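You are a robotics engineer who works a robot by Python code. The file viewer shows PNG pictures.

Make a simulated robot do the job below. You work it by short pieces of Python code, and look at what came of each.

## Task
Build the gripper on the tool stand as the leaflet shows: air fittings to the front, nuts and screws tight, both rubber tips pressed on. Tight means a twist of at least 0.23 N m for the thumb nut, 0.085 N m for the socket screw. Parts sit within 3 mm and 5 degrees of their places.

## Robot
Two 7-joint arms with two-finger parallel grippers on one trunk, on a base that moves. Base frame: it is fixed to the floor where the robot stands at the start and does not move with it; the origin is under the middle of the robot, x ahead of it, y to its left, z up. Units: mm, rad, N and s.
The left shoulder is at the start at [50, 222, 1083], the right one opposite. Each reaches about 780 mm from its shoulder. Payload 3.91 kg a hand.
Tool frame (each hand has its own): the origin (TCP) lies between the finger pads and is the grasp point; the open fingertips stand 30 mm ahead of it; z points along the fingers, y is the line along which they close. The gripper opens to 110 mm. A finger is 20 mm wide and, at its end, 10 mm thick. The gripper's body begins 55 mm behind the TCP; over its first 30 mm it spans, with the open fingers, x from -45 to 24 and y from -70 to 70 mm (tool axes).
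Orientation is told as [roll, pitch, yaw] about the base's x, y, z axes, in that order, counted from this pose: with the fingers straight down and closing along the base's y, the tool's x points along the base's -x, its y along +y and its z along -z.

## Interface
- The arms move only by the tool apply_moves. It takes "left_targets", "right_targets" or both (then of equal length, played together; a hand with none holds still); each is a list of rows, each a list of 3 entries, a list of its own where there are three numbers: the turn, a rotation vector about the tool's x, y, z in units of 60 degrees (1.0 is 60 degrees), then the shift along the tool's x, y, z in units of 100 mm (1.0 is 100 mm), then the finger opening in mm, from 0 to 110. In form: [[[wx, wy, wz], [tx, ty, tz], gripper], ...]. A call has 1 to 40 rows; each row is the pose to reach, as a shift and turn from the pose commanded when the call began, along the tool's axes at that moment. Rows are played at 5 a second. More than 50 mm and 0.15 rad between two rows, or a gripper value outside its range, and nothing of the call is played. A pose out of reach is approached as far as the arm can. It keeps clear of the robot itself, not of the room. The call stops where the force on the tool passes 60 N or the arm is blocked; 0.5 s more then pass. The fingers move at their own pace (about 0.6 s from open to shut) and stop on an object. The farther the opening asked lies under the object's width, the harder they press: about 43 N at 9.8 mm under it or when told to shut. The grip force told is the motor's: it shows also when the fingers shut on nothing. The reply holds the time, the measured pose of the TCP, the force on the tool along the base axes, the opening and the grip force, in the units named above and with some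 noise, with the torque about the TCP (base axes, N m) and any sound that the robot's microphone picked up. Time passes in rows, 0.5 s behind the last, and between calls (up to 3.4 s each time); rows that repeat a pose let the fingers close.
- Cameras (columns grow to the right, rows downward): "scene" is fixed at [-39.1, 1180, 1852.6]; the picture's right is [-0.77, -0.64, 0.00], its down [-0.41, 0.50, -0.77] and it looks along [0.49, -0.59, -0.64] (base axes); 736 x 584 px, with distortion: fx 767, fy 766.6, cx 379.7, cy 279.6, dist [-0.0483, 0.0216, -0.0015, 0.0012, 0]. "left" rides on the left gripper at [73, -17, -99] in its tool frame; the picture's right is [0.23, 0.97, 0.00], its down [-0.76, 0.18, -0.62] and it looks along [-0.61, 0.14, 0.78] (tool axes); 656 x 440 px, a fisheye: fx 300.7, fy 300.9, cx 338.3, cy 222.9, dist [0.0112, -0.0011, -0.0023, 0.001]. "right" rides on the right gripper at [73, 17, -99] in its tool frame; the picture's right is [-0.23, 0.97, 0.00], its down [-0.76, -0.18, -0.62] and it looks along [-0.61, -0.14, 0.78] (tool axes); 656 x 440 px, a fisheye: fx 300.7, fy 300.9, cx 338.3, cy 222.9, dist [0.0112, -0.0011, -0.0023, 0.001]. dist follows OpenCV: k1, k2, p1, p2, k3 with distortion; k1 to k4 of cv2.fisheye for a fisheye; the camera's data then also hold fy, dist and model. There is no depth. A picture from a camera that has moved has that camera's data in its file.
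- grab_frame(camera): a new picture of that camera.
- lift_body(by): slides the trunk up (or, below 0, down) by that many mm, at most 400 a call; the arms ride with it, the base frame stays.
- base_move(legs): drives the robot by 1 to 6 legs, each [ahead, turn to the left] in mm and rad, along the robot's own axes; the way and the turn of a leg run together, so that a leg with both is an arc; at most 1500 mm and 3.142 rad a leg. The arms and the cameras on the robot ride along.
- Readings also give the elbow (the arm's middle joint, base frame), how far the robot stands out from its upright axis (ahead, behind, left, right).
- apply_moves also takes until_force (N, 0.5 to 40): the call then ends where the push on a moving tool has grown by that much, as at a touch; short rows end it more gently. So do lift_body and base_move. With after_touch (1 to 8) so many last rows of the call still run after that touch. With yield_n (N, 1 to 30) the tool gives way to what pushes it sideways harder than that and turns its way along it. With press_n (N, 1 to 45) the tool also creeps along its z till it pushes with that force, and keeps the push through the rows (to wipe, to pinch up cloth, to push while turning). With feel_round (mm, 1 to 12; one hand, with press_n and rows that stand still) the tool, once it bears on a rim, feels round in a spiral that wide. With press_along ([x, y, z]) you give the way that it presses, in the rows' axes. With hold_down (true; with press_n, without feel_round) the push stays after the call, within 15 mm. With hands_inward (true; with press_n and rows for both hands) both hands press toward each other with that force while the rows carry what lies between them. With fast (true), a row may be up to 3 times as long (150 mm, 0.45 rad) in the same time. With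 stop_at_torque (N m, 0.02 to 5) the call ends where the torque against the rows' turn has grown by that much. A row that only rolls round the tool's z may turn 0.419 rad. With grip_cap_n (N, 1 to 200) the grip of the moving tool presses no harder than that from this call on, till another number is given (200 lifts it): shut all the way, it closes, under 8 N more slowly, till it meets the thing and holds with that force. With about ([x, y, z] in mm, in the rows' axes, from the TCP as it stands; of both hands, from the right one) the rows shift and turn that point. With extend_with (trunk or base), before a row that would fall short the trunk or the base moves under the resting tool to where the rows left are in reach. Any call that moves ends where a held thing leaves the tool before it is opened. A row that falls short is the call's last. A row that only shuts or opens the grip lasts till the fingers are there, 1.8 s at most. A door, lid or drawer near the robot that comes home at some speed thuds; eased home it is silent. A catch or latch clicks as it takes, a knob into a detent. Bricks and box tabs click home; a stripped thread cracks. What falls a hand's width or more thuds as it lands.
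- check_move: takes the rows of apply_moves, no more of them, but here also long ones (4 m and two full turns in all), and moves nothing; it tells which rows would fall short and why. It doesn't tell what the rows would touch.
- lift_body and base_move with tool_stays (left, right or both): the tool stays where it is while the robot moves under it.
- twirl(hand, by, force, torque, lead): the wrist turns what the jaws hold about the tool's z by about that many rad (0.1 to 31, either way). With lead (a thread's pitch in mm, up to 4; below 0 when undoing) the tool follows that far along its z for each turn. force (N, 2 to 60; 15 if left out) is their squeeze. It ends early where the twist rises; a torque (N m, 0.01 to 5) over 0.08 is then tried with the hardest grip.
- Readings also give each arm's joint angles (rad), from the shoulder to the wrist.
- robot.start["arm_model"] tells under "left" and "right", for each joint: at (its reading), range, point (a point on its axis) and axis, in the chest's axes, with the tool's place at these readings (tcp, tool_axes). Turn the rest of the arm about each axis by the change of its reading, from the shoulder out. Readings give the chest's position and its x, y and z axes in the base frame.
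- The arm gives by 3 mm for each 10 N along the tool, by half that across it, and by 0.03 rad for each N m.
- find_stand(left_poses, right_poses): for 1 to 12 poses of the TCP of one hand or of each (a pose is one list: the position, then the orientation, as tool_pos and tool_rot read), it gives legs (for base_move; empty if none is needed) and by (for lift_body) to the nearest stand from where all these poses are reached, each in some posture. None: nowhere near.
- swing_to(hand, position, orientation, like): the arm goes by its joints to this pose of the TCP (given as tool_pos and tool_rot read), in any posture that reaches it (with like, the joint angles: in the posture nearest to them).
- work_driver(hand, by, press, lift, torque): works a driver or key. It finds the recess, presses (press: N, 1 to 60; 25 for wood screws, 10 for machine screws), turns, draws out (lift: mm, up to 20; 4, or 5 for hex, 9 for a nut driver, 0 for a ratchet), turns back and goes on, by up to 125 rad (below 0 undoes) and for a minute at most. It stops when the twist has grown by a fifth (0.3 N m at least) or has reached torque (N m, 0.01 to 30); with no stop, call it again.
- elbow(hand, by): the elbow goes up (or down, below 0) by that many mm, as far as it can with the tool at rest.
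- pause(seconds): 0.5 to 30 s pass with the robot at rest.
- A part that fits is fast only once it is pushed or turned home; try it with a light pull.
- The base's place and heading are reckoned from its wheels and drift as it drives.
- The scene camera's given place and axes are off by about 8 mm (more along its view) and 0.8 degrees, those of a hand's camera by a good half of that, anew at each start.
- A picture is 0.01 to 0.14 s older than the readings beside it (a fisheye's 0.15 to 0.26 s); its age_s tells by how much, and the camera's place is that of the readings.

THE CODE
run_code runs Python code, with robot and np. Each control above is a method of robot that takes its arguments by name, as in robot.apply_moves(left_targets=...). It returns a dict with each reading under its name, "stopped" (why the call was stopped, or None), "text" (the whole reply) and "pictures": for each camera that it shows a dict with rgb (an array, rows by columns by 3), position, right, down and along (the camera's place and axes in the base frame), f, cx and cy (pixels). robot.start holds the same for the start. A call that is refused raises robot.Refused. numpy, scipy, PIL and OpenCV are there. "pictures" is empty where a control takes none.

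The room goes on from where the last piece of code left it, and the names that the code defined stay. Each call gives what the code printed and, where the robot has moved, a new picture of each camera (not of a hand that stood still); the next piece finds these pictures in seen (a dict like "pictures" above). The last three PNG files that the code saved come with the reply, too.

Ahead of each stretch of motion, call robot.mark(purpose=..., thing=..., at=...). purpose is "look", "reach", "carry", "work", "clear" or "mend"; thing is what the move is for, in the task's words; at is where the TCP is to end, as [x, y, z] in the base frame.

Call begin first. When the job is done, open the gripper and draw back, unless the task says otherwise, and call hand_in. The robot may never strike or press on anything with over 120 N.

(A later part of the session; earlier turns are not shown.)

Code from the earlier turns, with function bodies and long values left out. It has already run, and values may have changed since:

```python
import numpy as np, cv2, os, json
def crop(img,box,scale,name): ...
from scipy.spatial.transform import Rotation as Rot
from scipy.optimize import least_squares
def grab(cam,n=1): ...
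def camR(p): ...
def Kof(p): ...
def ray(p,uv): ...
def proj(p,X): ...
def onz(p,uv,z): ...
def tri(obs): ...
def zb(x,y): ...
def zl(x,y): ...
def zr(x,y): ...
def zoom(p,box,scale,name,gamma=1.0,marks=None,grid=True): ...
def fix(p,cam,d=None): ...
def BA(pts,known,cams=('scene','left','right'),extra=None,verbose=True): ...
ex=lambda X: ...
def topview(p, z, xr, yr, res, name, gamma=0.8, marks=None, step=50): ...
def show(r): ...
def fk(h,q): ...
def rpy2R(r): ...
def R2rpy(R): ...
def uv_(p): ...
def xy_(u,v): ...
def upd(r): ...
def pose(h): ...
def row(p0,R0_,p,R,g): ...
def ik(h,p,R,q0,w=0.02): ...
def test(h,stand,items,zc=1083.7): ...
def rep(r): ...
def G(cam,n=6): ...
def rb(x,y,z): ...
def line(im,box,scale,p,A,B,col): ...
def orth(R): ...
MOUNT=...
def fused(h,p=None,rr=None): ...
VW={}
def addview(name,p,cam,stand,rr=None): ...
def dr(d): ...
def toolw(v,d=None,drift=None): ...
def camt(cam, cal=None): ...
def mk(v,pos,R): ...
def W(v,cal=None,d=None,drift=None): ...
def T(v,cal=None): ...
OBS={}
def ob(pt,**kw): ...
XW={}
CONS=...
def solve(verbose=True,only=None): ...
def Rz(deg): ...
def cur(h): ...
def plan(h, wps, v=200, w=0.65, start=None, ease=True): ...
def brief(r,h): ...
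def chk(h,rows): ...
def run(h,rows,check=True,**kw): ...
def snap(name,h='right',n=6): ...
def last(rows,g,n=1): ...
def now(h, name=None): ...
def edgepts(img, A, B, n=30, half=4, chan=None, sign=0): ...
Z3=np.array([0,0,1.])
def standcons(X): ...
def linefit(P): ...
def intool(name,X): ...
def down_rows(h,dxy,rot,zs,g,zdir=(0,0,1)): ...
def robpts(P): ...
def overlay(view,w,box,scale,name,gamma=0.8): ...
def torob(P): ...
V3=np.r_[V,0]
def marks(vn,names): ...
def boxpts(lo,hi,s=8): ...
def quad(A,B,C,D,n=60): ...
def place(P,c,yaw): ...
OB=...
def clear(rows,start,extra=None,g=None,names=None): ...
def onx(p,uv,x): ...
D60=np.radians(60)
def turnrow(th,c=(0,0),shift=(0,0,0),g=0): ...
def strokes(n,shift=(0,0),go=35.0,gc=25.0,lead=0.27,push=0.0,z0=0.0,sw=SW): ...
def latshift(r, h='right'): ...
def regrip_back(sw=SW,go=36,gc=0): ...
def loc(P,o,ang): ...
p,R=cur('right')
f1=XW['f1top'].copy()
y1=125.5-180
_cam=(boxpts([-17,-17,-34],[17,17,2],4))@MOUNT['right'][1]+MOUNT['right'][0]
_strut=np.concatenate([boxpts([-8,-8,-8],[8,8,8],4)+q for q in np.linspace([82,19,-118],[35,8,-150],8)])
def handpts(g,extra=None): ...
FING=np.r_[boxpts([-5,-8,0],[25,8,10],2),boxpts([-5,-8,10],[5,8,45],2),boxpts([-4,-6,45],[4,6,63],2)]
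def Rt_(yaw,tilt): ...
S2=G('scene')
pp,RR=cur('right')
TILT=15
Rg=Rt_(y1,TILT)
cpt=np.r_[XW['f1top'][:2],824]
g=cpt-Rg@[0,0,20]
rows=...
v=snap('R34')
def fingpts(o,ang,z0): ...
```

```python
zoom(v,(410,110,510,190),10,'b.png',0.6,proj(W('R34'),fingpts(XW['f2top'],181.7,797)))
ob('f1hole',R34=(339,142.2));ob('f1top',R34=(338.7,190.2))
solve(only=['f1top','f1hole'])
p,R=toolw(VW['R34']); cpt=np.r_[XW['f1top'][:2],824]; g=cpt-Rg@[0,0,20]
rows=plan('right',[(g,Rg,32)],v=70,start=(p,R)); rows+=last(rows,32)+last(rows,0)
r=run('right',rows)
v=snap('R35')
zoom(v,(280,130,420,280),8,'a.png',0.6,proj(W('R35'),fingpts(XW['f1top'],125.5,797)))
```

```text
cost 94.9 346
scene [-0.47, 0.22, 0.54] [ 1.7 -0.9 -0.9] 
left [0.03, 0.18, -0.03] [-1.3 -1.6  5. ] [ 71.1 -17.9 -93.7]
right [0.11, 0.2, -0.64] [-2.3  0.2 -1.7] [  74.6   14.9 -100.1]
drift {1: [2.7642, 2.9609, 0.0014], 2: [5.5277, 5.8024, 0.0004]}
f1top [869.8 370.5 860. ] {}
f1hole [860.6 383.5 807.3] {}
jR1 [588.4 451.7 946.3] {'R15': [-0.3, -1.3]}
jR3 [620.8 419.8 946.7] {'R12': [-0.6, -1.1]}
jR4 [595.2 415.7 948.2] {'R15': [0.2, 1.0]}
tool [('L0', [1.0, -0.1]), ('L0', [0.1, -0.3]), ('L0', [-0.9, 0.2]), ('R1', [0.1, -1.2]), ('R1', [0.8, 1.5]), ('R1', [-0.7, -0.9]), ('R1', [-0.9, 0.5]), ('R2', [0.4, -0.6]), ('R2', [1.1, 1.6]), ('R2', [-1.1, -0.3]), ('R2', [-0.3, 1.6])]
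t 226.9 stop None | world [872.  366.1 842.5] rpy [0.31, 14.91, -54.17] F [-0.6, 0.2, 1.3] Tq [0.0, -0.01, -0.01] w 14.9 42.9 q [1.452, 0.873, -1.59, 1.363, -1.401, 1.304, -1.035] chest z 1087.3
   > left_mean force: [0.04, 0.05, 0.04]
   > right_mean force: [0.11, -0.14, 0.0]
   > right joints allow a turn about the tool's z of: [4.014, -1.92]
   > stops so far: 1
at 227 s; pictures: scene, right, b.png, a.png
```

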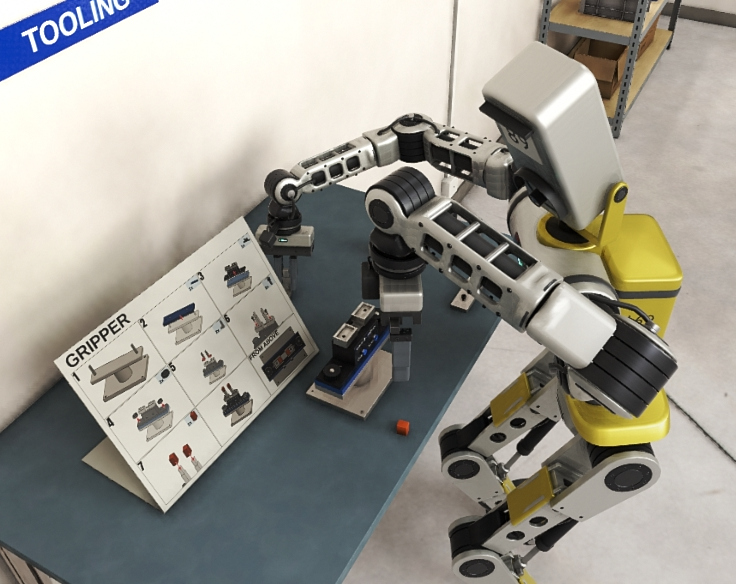

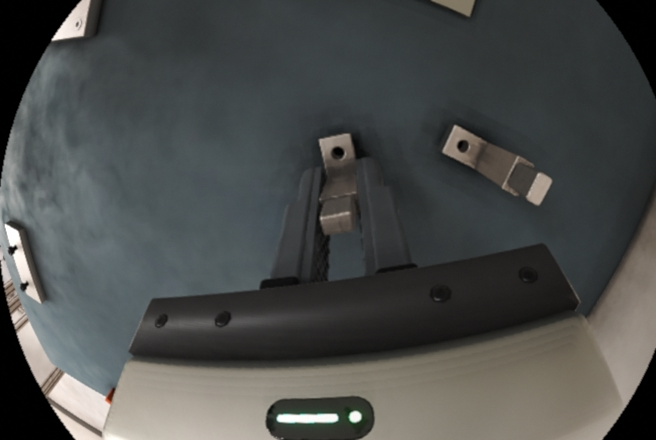

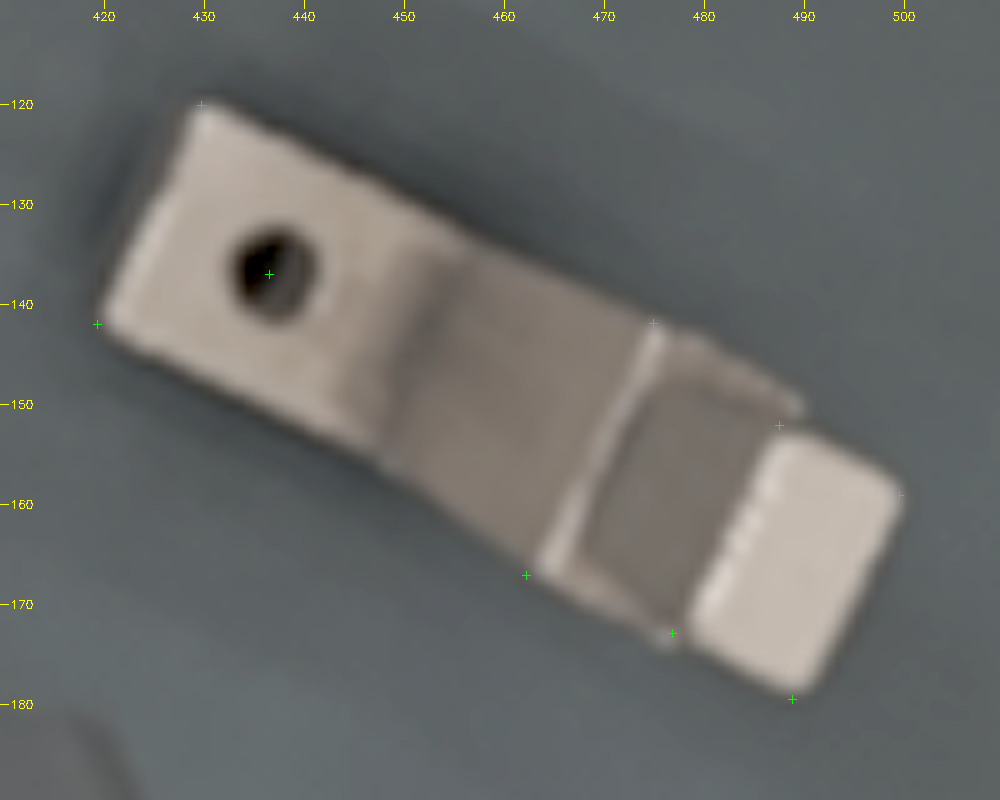

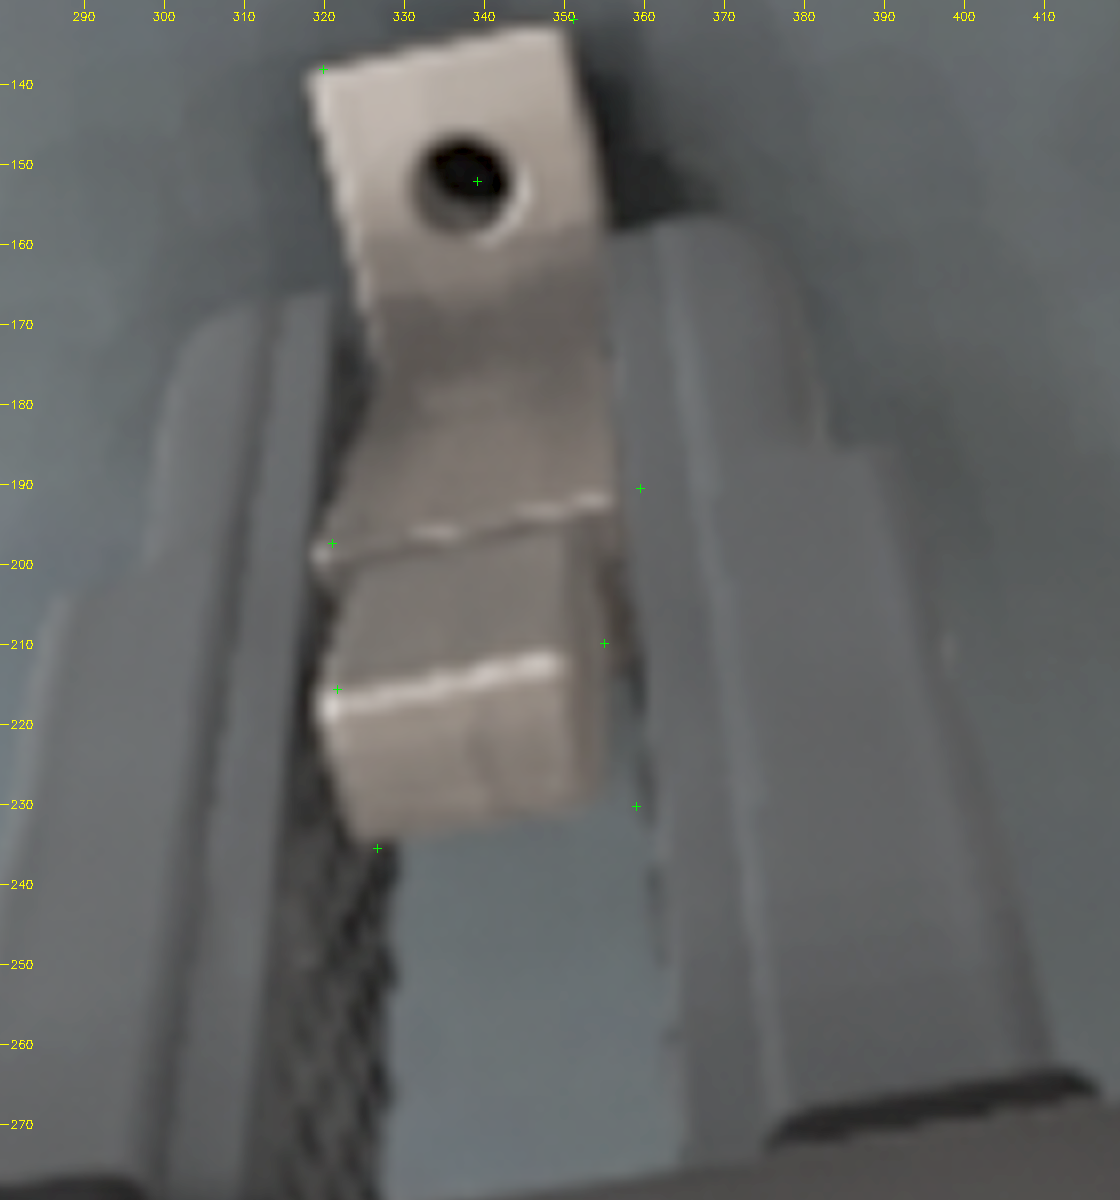

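```python
def fitpart(vn,model,uvs,o0,ang0,z0=797):
    w=W(vn); model=np.array(model,float)
    f=lambda x:(proj(w,place(model+[0,0,z0],x[:2],x[2]))-np.array(uvs)).ravel()
    o=least_squares(f,[o0[0],o0[1],ang0]); print('fit',o.x,o.fun.round(1))
    p,R=toolw(VW[vn]); Rp=Rot.from_euler('z',o.x[2],degrees=True).as_matrix()
    return R.T@(np.array([o.x[0],o.x[1],z0])-p),R.T@Rp
PH=fitpart('R35',[[25,-8,10],[25,8,10],[16,0,10],[5,8,45],[5,-8,45],[0,0,63]],[(349.8,132.3),(317.6,138.6),(337.7,152.8),(318.6,198),(356.3,191.2),(336.7,223)],XW['f1top'],125.5)
print(PH[0],PH[1].round(3).tolist())
def toolfor(PH,o,ang):
    Rp=Rot.from_euler('z',ang,degrees=True).as_matrix(); R=Rp@PH[1].T; return np.array(o)-R@PH[0],R
d=XW['hL']-XW['hR']; print(np.degrees(np.arctan2(d[1],d[0])))
AB=100.6; dv=np.array([np.cos(np.radians(AB)),np.sin(np.radians(AB)),0])
oL=XW['hL']-16*dv
tg,Rg=toolfor(PH,oL+[0,0,10],AB); print(tg,np.degrees(R2rpy(Rg)))
p,R=toolw(VW['R35'])
OB.pop('f1'); OB['nuts']=np.r_[place(boxpts([-15,-15,883],[15,15,900],3),XW['studLtop'],11),place(boxpts([-15,-15,883],[15,15,900],3),XW['studRtop'],11)]
held=FING@PH[1].T+PH[0]
rows=plan('right',[(p+[0,-8,45],R,0),([800,325,975],Rt_(-60,15),0),([650,430,1030],Rt_(-75,15),0),(tg+[0,0,18],Rg,0),(tg,Rg,0)],v=190,start=(p,R))
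clear(rows,(p,R),held,15); print(chk('right',rows))
```

```text
fit [868.8 369.8 124.8] [-0.4  0.1  0.5 -0.3 -0.6 -0.3 -0.4 -0.3  0.4  0.   0.4  0.5]
[-6.9 -0.6 44.7] [[0.966, 0.018, 0.257], [0.017, -1.0, 0.005], [0.257, -0.001, -0.966]]
100.41310560915463
[596.7 482.2 998. ] [  0.3  14.9 -78.3]
clearance 14 {'leaflet': (33, 0), 'key': (87, 3), 'f2': (41, 0), 'stand': (62, 13), 'body': (8, 13), 'nuts': (56, 13)}
every row is in reach
at 227 s; pictures: scene
```

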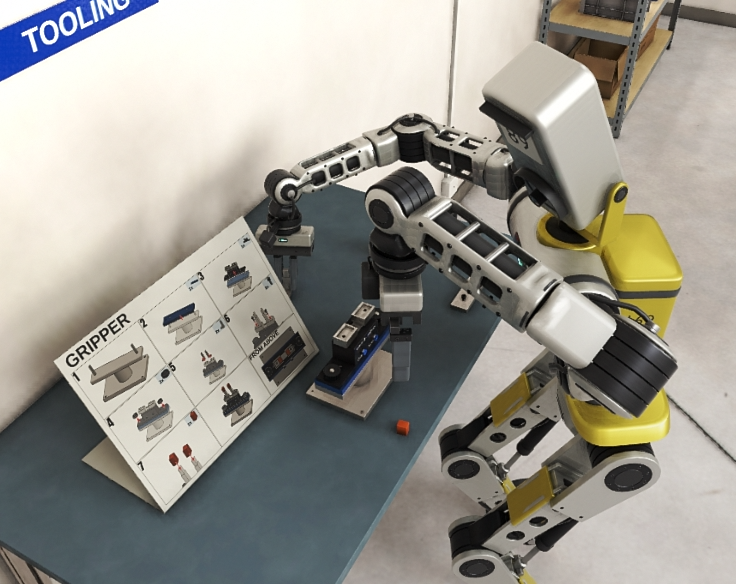

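```python
robot.mark(purpose='carry',thing='gripper finger',at=(tg-[0,0,10]).tolist())
r=run('right',rows,check=False)
v=snap('R36',n=10)
m=marks('R36',['studLtop','bolt2','bolt4','hL','pinL','leafcorner','jL1'])
zoom(v,(260,30,440,200),7,'a.png',0.7,m)
```

```text
t 230.1 stop None | world [598.2 483.2 998.4] rpy [0.1, 14.8, -78.7] F [-0.1, -0.2, 0.1] Tq [0.0, 0.01, 0.0] w 14.9 43.5 q [1.838, 0.436, -1.543, 1.895, -1.401, 1.389, 0.417] chest z 1086.8
   > right joints allow a turn about the tool's z of: [2.618, -3.316]
   > stops so far: 1
R36 {'studLtop': [327.4, 79.0], 'bolt2': [288.2, 104.0], 'bolt4': [388.8, 83.6], 'hL': [336.7, 148.1], 'pinL': [336.5, 113.3], 'leafcorner': [444.5, 170.1], 'jL1': [366.7, 188.0]}
at 230 s; pictures: scene, right, a.png
```

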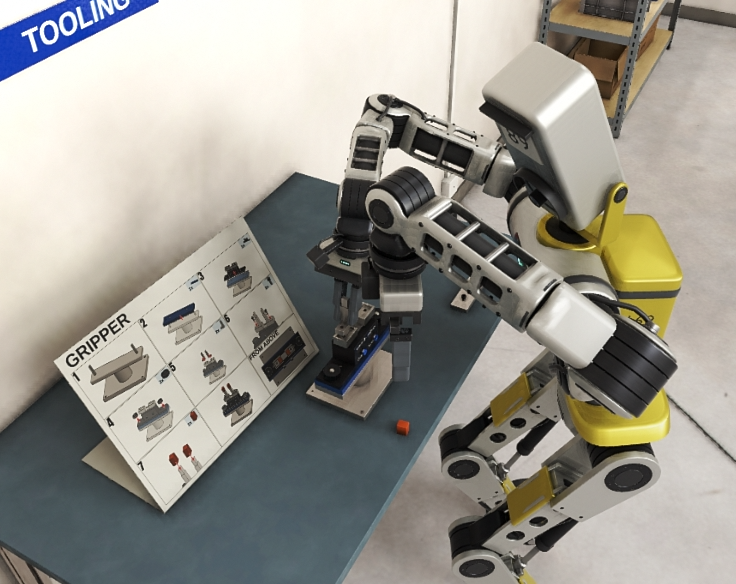

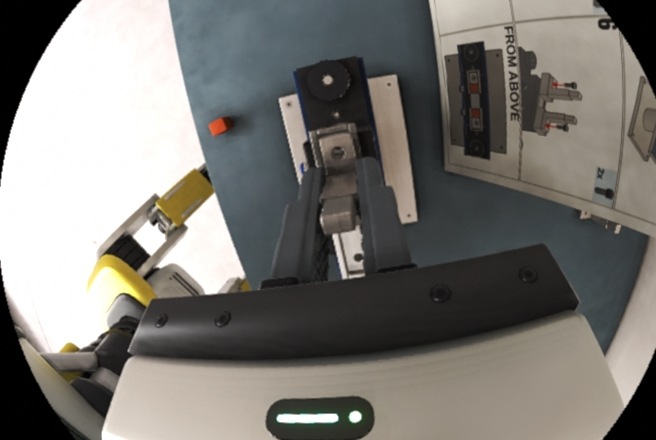

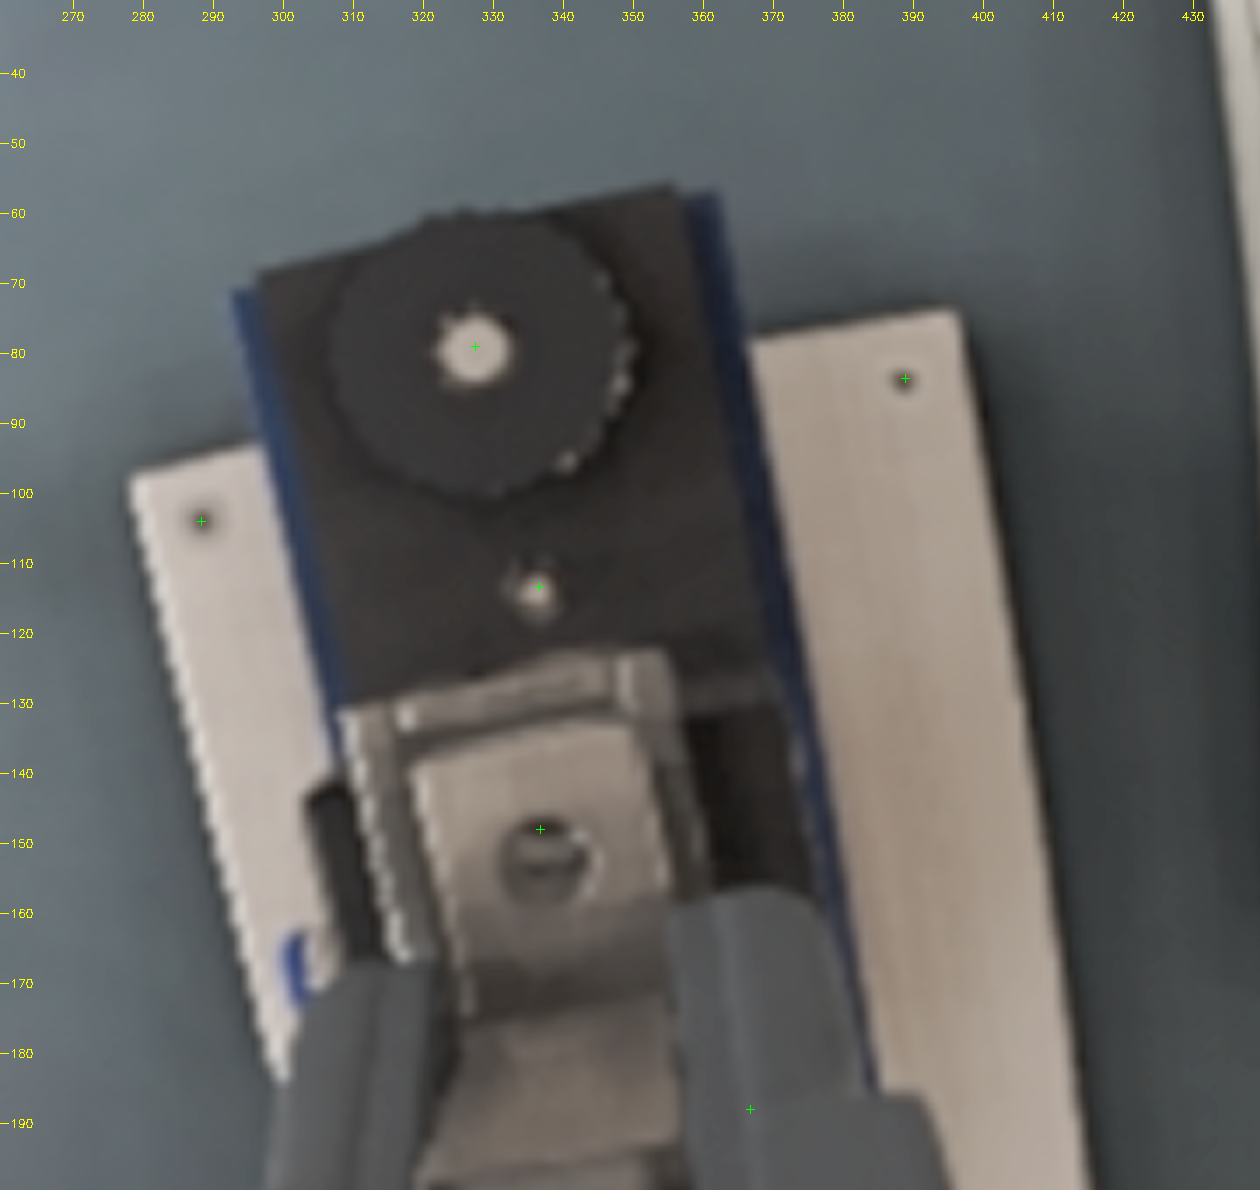

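```python
ob('studLtop',R36=(327.2,79.6));ob('bolt2',R36=(288.4,104.1));ob('bolt4',R36=(388.8,84));ob('pinL',R36=(336,114.3));ob('bolt3',R36=(408.3,215.3))
print(proj(W('R36'),XW['bolt3']))
del OBS['bolt3']['R36']
ob('jL3',R36=(354.7,122),R12=(349.8,70),R11=(354,110.5));ob('jL4',R36=(307.7,131),R12=(293,82),R11=(260.7,131.5))
solve(only=['hL','jL3','jL4','pinL'])
p,R=toolw(VW['R36']); w=W('R36')
o=p+R@PH[0]; Rp=R@PH[1]; ang=np.degrees(np.arctan2(Rp[1,0],Rp[0,0])); print('part',o,ang,Rp[:,2].round(4).tolist())
oL=XW['hL']-16*dv; print('target',oL,loc(o,oL,AB))
print('jaw corners',[loc(XW[k],oL,AB) for k in('jL3','jL4','jL1')])
zf=o[2]+10
for A,B in[((318.5,141),(323.5,163)),((350.5,135),(355,156)),((321,138),(347,132.5))]:
    e=onz(w,edgepts(v['rgb'],A,B,12,2),zf); c,a,s_=linefit(e); print('foot edge',loc(c,oL,AB),round(a,2),round(s_,2))
for A,B in[((308.5,134),(315.5,163)),((355.5,126),(361,153))]:
    e=onz(w,edgepts(v['rgb'],A,B,12,2),947); c,a,s_=linefit(e); print('jaw edge',loc(c,oL,AB),round(a,2),round(s_,2))
for A,B in[((297,72),(308,125)),((357,60),(371,140))]:
    e=onz(w,edgepts(v['rgb'],A,B,20,2,chan=[-1,0,1.]),883); c,a,s_=linefit(e); print('flange edge',loc(c,oL,AB),round(a,2),round(s_,2))
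print('hole',loc(onz(w,(337.6,152.8),zf),oL,AB))
```

```text
[409.  215.7]
cost 96.4 360
scene [-0.47, 0.22, 0.54] [ 1.7 -0.9 -0.9] 
left [0.03, 0.18, -0.03] [-1.3 -1.6  5. ] [ 71.1 -17.9 -93.8]
right [0.11, 0.2, -0.65] [-2.3  0.2 -1.7] [  74.6   14.9 -100.1]
drift {1: [2.7485, 2.9744, 0.0014], 2: [5.5262, 5.8515, 0.0003]}
hL [592.3 502.6 943. ] {}
pinL [588.7 519.1 885.1] {}
jR1 [588.3 451.8 946.3] {'R15': [-0.3, -1.2]}
jR3 [620.8 419.8 946.8] {'R12': [-0.6, -1.1]}
jR4 [595.2 415.7 948.2] {'R15': [0.2, 1.0]}
jL3 [602.8 518.2 946.8] {}
jL4 [577.  513.6 947.2] {}
tool [('L0', [1.0, -0.0]), ('L0', [0.1, -0.2]), ('L0', [-0.9, 0.2]), ('R1', [0.0, -1.2]), ('R1', [0.8, 1.5]), ('R1', [-0.7, -0.8]), ('R1', [-0.9, 0.6]), ('R2', [0.4, -0.5]), ('R2', [1.1, 1.6]), ('R2', [-1.1, -0.3]), ('R2', [-0.3, 1.6])]
part [596.9 488.3 953.3] 100.31276630986568 [0.0036, 0.0017, 1.0]
target [595.3 486.9 943. ] [  1.1  -1.8 953.3]
jaw corners [array([ 29.4, -13.2, 946.8]), array([ 29.6,  13.1, 947.2]), array([ -9.9, -12.9, 945.8])]
foot edge [ 18.9   6.1 963.3] 100.9 0.06
foot edge [ 19.2 -10.6 963.3] 104.55 0.22
foot edge [ 26.4  -2.2 963.3] 11.93 0.33
jaw edge [ 19.3  13.3 947. ] 100.2 0.1
jaw edge [ 19.4 -13.3 947. ] 102.35 0.09
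flange edge [ 50.   23.2 883. ] 100.97 0.08
flange edge [ 39.6 -22.7 883. ] 100.36 0.12
hole [ 16.9  -2.2 963.3]
at 230 s; pictures: none, as the robot has not moved
```

```python
def world_rows(R,dxy,zs,g,rot=(0,0,0)):
    # shifts in world axes, from the tool's present axes R
    return [[(R.T@np.array(rot)/D60).tolist(),(R.T@np.array([dxy[0],dxy[1],-z])/100).tolist(),float(g)] for z in zs]
dn=np.cross(Z3,dv); sh=-1.0*dv+2.1*dn
rows=world_rows(R,sh,[1,2.5,4]+list(np.arange(4.8,14,0.8)),0)
r=run('right',rows,until_force=4)
v=snap('R37',n=10)
m=marks('R37',['studLtop','bolt2','bolt4','hL','pinL','jL3','jL4'])
zoom(v,(280,100,400,200),10,'a.png',0.7,m)
```

```text
t 233.9 stop stopped in row 15 (right hand): the force on the tool changed by as much as was asked; the commanded pose now lies on the row's line, as far along as the tool got | world [595.3 482.7 987.2] rpy [0.13, 14.82, -78.58] F [-1.4, 0.4, -0.7] Tq [0.02, -0.01, -0.03] w 14.9 43.1 q [1.82, 0.436, -1.557, 1.916, -1.428, 1.372, 0.435] chest z 1086.8
   > right joints allow a turn about the tool's z of: [2.618, -3.316]
   > stops so far: 1
   > stopped in row 15 (right hand): the force on the tool changed by as much as was asked; the commanded pose now lies on the row's line, as far along as the tool got
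R37 {'studLtop': [330.1, 76.8], 'bolt2': [288.5, 103.4], 'bolt4': [393.0, 82.6], 'hL': [340.5, 150.0], 'pinL': [339.3, 113.5], 'jL3': [360.4, 121.8], 'jL4': [310.4, 131.1]}
at 234 s; pictures: scene, right, a.png
```

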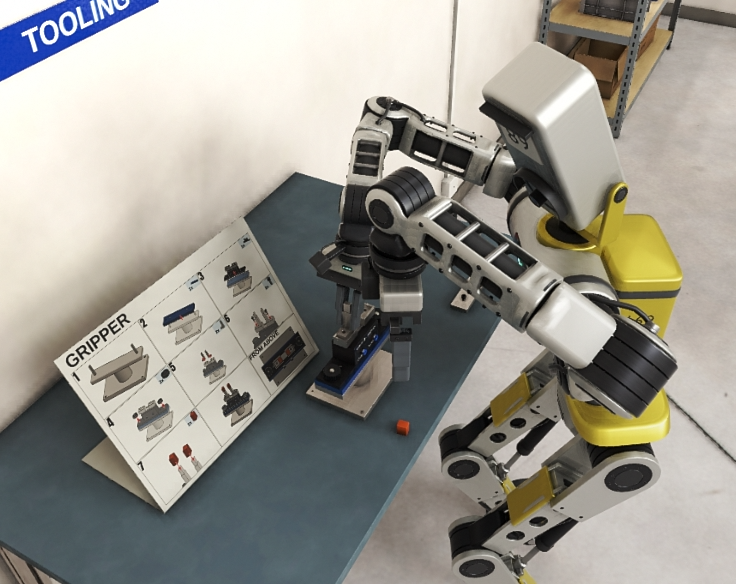

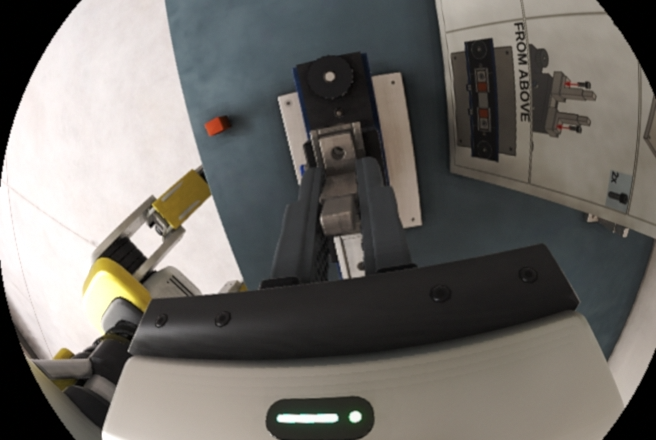

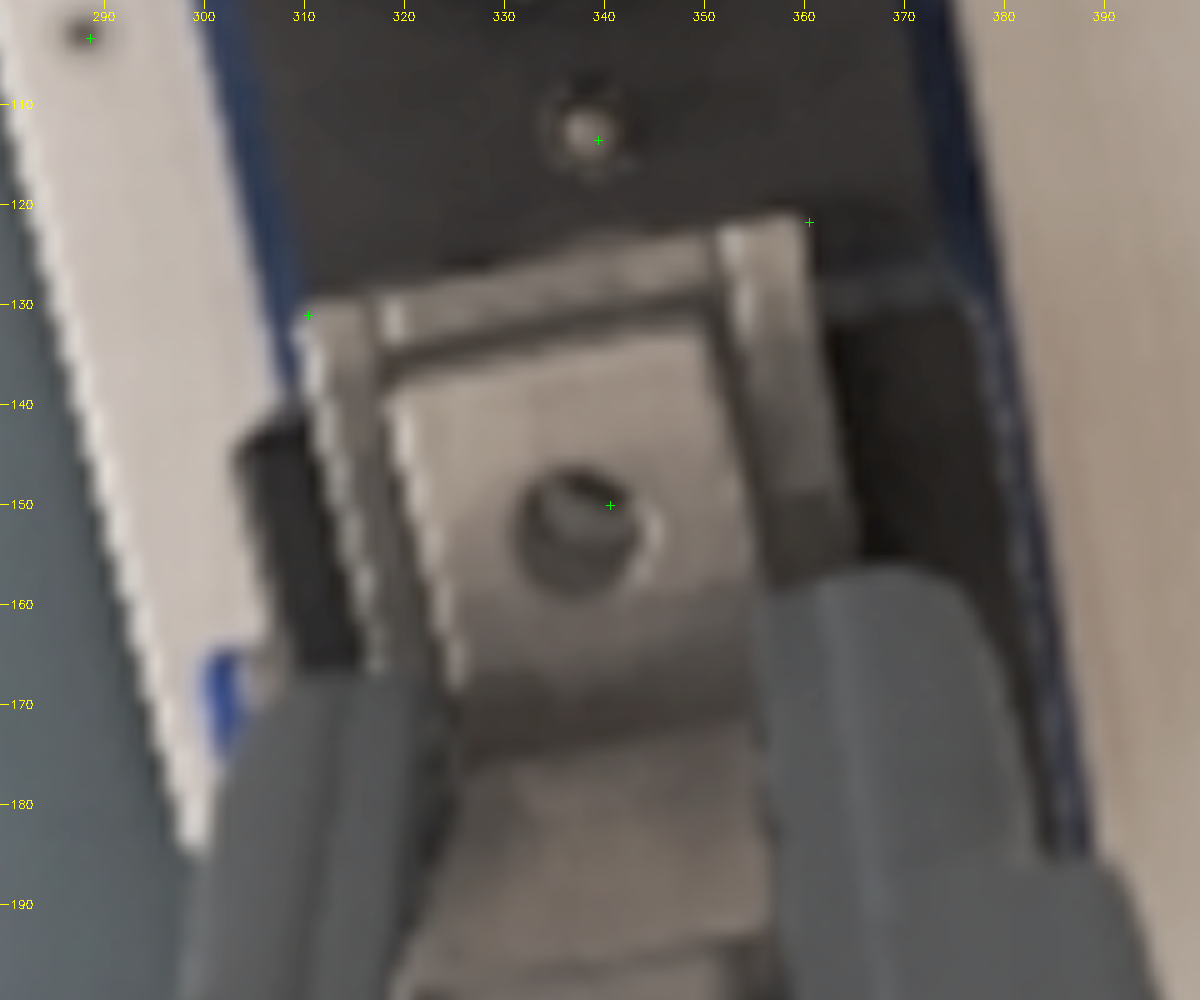

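```python
p,R=toolw(VW['R37'])
OB['fL']=place(FING+[0,0,943],oL,AB)
robot.mark(purpose='clear',thing='gripper finger',at=[p[0],p[1],1050])
rows=[[[0,0,0],[0,0,0],32]]+world_rows(R,(0,0),[-10,-35,-62],32)
r=run('right',rows,check=False)
v=snap('R38')
p,R=cur('right'); y2=1.7
oR=XW['hR']+16*dv
for tilt in(0,-10):
    Rg=Rt_(y2,tilt); cpt=np.r_[XW['f2top'][:2],824]; g=cpt-Rg@[0,0,20]
    wp=[([680,400,1040],Rt_(-55,9),34),([830,335,975],Rt_(-15,tilt*.7),36),(g+[0,-14,75],Rg,36),(g+[0,0,42],Rg,36),(g,Rg,36)]
    rows=plan('right',wp,v=200,start=(p,R))
    print(tilt,g); clear(rows,(p,R)); print(chk('right',rows))
    PH2=(Rg.T@(np.r_[XW['f2top'][:2],797]-g),Rg.T@Rot.from_euler('z',181.7,degrees=True).as_matrix())
    tg,Rp_=toolfor(PH2,oR+[0,0,10],AB-180); print(tg,np.degrees(R2rpy(Rp_)))
    rows=[row(p,R,a,b,30) for a,b,_ in wp+[(g+[0,-14,50],Rg,0),([800,330,980],Rt_(30,tilt),0),([670,385,1025],Rt_(80,tilt),0),(tg+[0,0,15],Rp_,0),(tg,Rp_,0)]]
    print(chk('right',rows))
```

```text
t 235.7 stop None | world [ 595.6  483.4 1049.9] rpy [0.06, 14.8, -78.59] F [-0.5, 0.1, -0.1] Tq [-0.04, -0.03, 0.0] w 31.9 0.0 q [1.913, 0.414, -1.464, 1.826, -1.302, 1.484, 0.394] chest z 1086.8
   > right joints allow a turn about the tool's z of: [3.491, -3.316]
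   > stops so far: 1
0 [932.5 415.7 844. ]
clearance 16 {'leaflet': (24, 13), 'key': (127, 8), 'f2': (10, 15), 'stand': (115, 2), 'body': (69, 2), 'nuts': (112, 2), 'fL': (15, 0)}
every row is in reach
[ 602.7  445.9 1000. ] [  0.    0.  100.6]
every row is in reach
-10 [929.  415.6 843.7]
clearance 16 {'leaflet': (14, 15), 'key': (127, 9), 'f2': (10, 15), 'stand': (115, 2), 'body': (69, 2), 'nuts': (112, 2), 'fL': (15, 0)}
every row is in reach
[603.4 442.5 999.7] [  0.  -10.  100.6]
every row is in reach
at 236 s; pictures: scene, right
```

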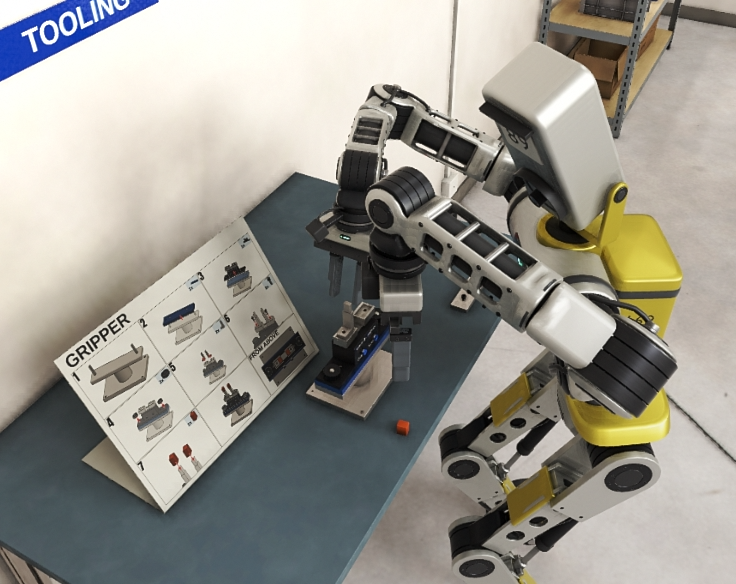

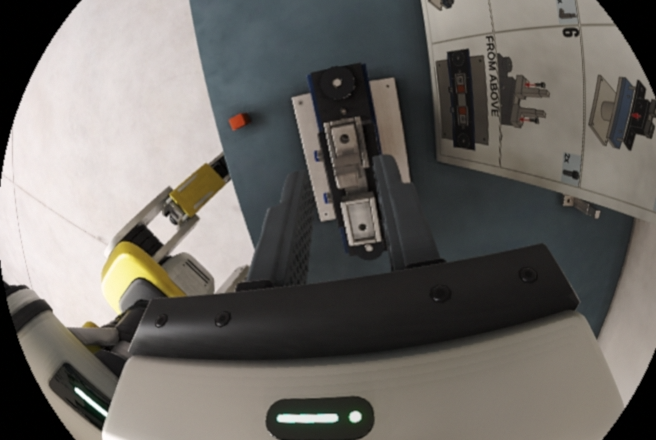

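```python
Rg=Rt_(y2,0); g=np.r_[XW['f2top'][:2],844]
rows=plan('right',[([680,400,1045],Rt_(-55,9),34),([830,335,975],Rt_(-15,0),36),(g+[0,-14,75],Rg,36),(g+[0,0,40],Rg,36)],v=200,start=(p,R))
robot.mark(purpose='reach',thing='gripper finger',at=g.tolist())
r=run('right',rows)
v=snap('R39')
zoom(v,(280,90,420,240),8,'a.png',0.6,proj(W('R39'),fingpts(XW['f2top'],181.7,797)))
zoom(VW['R38'],(300,60,400,265),6,'b.png',0.7,marks('R38',['hR','studLtop','studRtop','jL3','jL4','jR1','jR2','jR3','jR4']))
```

```text
t 239.1 stop None | world [933.6 412.9 882.1] rpy [-0.16, -0.31, 1.72] F [-0.8, -0.7, -0.1] Tq [-0.01, -0.04, -0.03] w 35.4 0.0 q [1.531, 0.51, -1.548, 0.845, -1.604, 1.55, -2.128] chest z 1088.7
   > right joints allow a turn about the tool's z of: [5.061, -0.873]
   > stops so far: 1
R38 {'hR': [362.0, 226.2], 'studLtop': [336.8, 82.1], 'studRtop': [368.9, 246.6], 'jL3': [359.7, 115.7], 'jL4': [323.6, 122.2], 'jR1': [340.2, 202.3], 'jR2': [374.0, 196.4], 'jR3': [380.2, 239.9], 'jR4': [348.8, 244.7]}
at 239 s; pictures: scene, right, a.png, b.png
```

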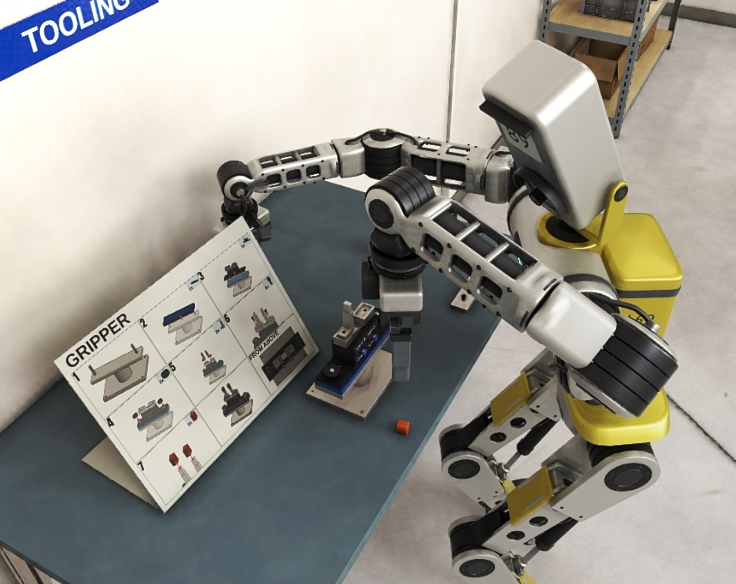

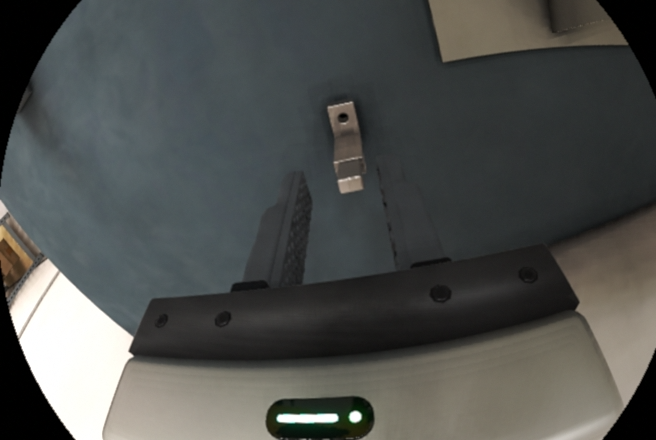

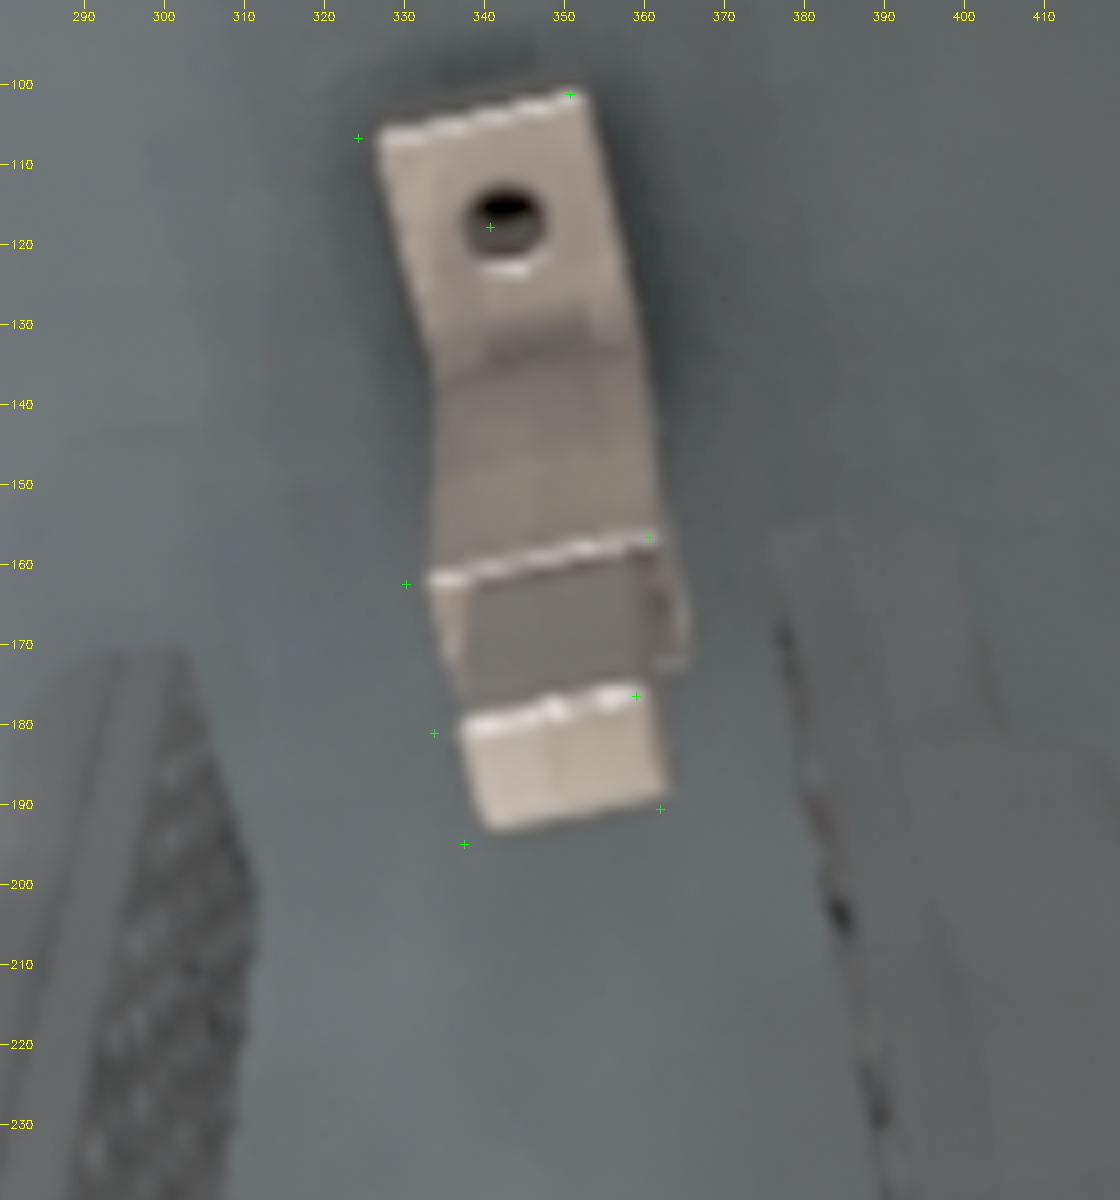

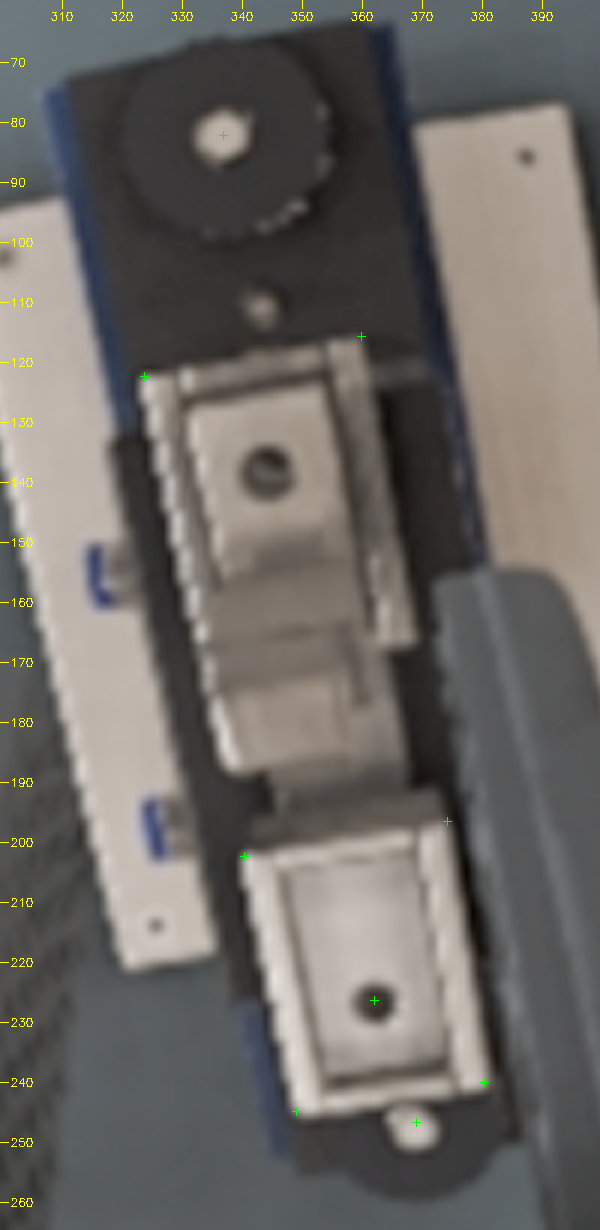

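```python
ob('hR',R38=(362,226.9));ob('studLtop',R38=(336.6,82.3));ob('studRtop',R38=(368.7,247.6));ob('bolt4',R38=(387.5,85.8));ob('bolt1',R38=(325.6,213.8));ob('jL3',R38=(360,116));ob('jL4',R38=(323,122.3))
ob('fLhole',R38=(344.3,138.5),R37=(337.5,152.9))
XW['fLhole']=XW['hL']+[0,0,10]
CONS.append(lambda X:[(X['fLhole'][2]-X['hL'][2]-10)/.2])
ob('pinL',R37=(338.3,112.9));ob('jL3',R37=(360,121));ob('jL4',R37=(309,130.5));ob('bolt2',R37=(287.9,103.1))
solve(only=['hL','hR','fLhole'])
PHx=fitpart('R39',[[25,-8,10],[25,8,10],[16,0,10],[5,8,45],[5,-8,45],[0,0,63]],[(353,100.3),(326.5,105.8),(342.8,117.6),(332.7,161),(362.2,155.6),(350,184.2)],XW['f2top'],181.7)
p,R=toolw(VW['R39']); o=p+R@PHx[0]; print(PHx[0])
g=np.r_[o[:2],844]
rows=plan('right',[(g+[0,0,22],Rg,34),(g,Rg,32)],v=70,start=(p,R)); rows+=last(rows,32)+last(rows,0)
r=run('right',rows)
v=snap('R40')
zoom(v,(280,110,420,260),8,'a.png',0.6,proj(W('R40'),fingpts(o,181.7,797)))
```

```text
cost 100.8 384
scene [-0.48, 0.22, 0.53] [ 1.8 -1.1 -1. ] 
left [0.03, 0.19, -0.03] [-1.4 -1.5  4.9] [ 71.1 -17.9 -93.9]
right [0.12, 0.21, -0.65] [-2.3  0.3 -1.7] [  74.5   14.9 -100.1]
drift {1: [2.7081, 3.041, 0.0014], 2: [5.5082, 5.9153, 0.0003]}
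hL [592.2 502.7 943. ] {}
hR [605.6 430.2 943. ] {}
jR1 [588.3 451.8 946.3] {'R15': [-0.3, -1.3]}
jR3 [620.7 419.8 946.7] {'R12': [-0.6, -1.1]}
jR4 [595.1 415.7 948.2] {'R15': [0.2, 1.0]}
fLhole [591.8 502.7 953. ] {}
tool [('L0', [1.1, -0.0]), ('L0', [0.0, -0.3]), ('L0', [-0.9, 0.2]), ('R1', [0.0, -1.2]), ('R1', [0.8, 1.5]), ('R1', [-0.7, -0.8]), ('R1', [-0.9, 0.6]), ('R2', [0.4, -0.6]), ('R2', [1.0, 1.6]), ('R2', [-1.1, -0.3]), ('R2', [-0.3, 1.6])]
fit [932.  416.9 181.1] [ 0.   0.  -0.2 -0.2 -0.1 -0.8 -0.5  0.2  0.6  0.1  0.2  0.6]
[ 1.8  4.2 84.5]
t 240.8 stop None | world [932.  417.1 845. ] rpy [0.37, 0.07, 1.7] F [0.5, 0.9, 0.6] Tq [-0.04, 0.05, 0.0] w 15.1 43.2 q [1.466, 0.487, -1.553, 0.81, -1.613, 1.482, -2.138] chest z 1088.7
   > left_mean force: [-0.14, 0.15, -0.3]
   > right_mean force: [0.05, 0.19, -0.05]
   > right joints allow a turn about the tool's z of: [5.061, -0.873]
   > stops so far: 1
at 241 s; pictures: scene, right, a.png
```

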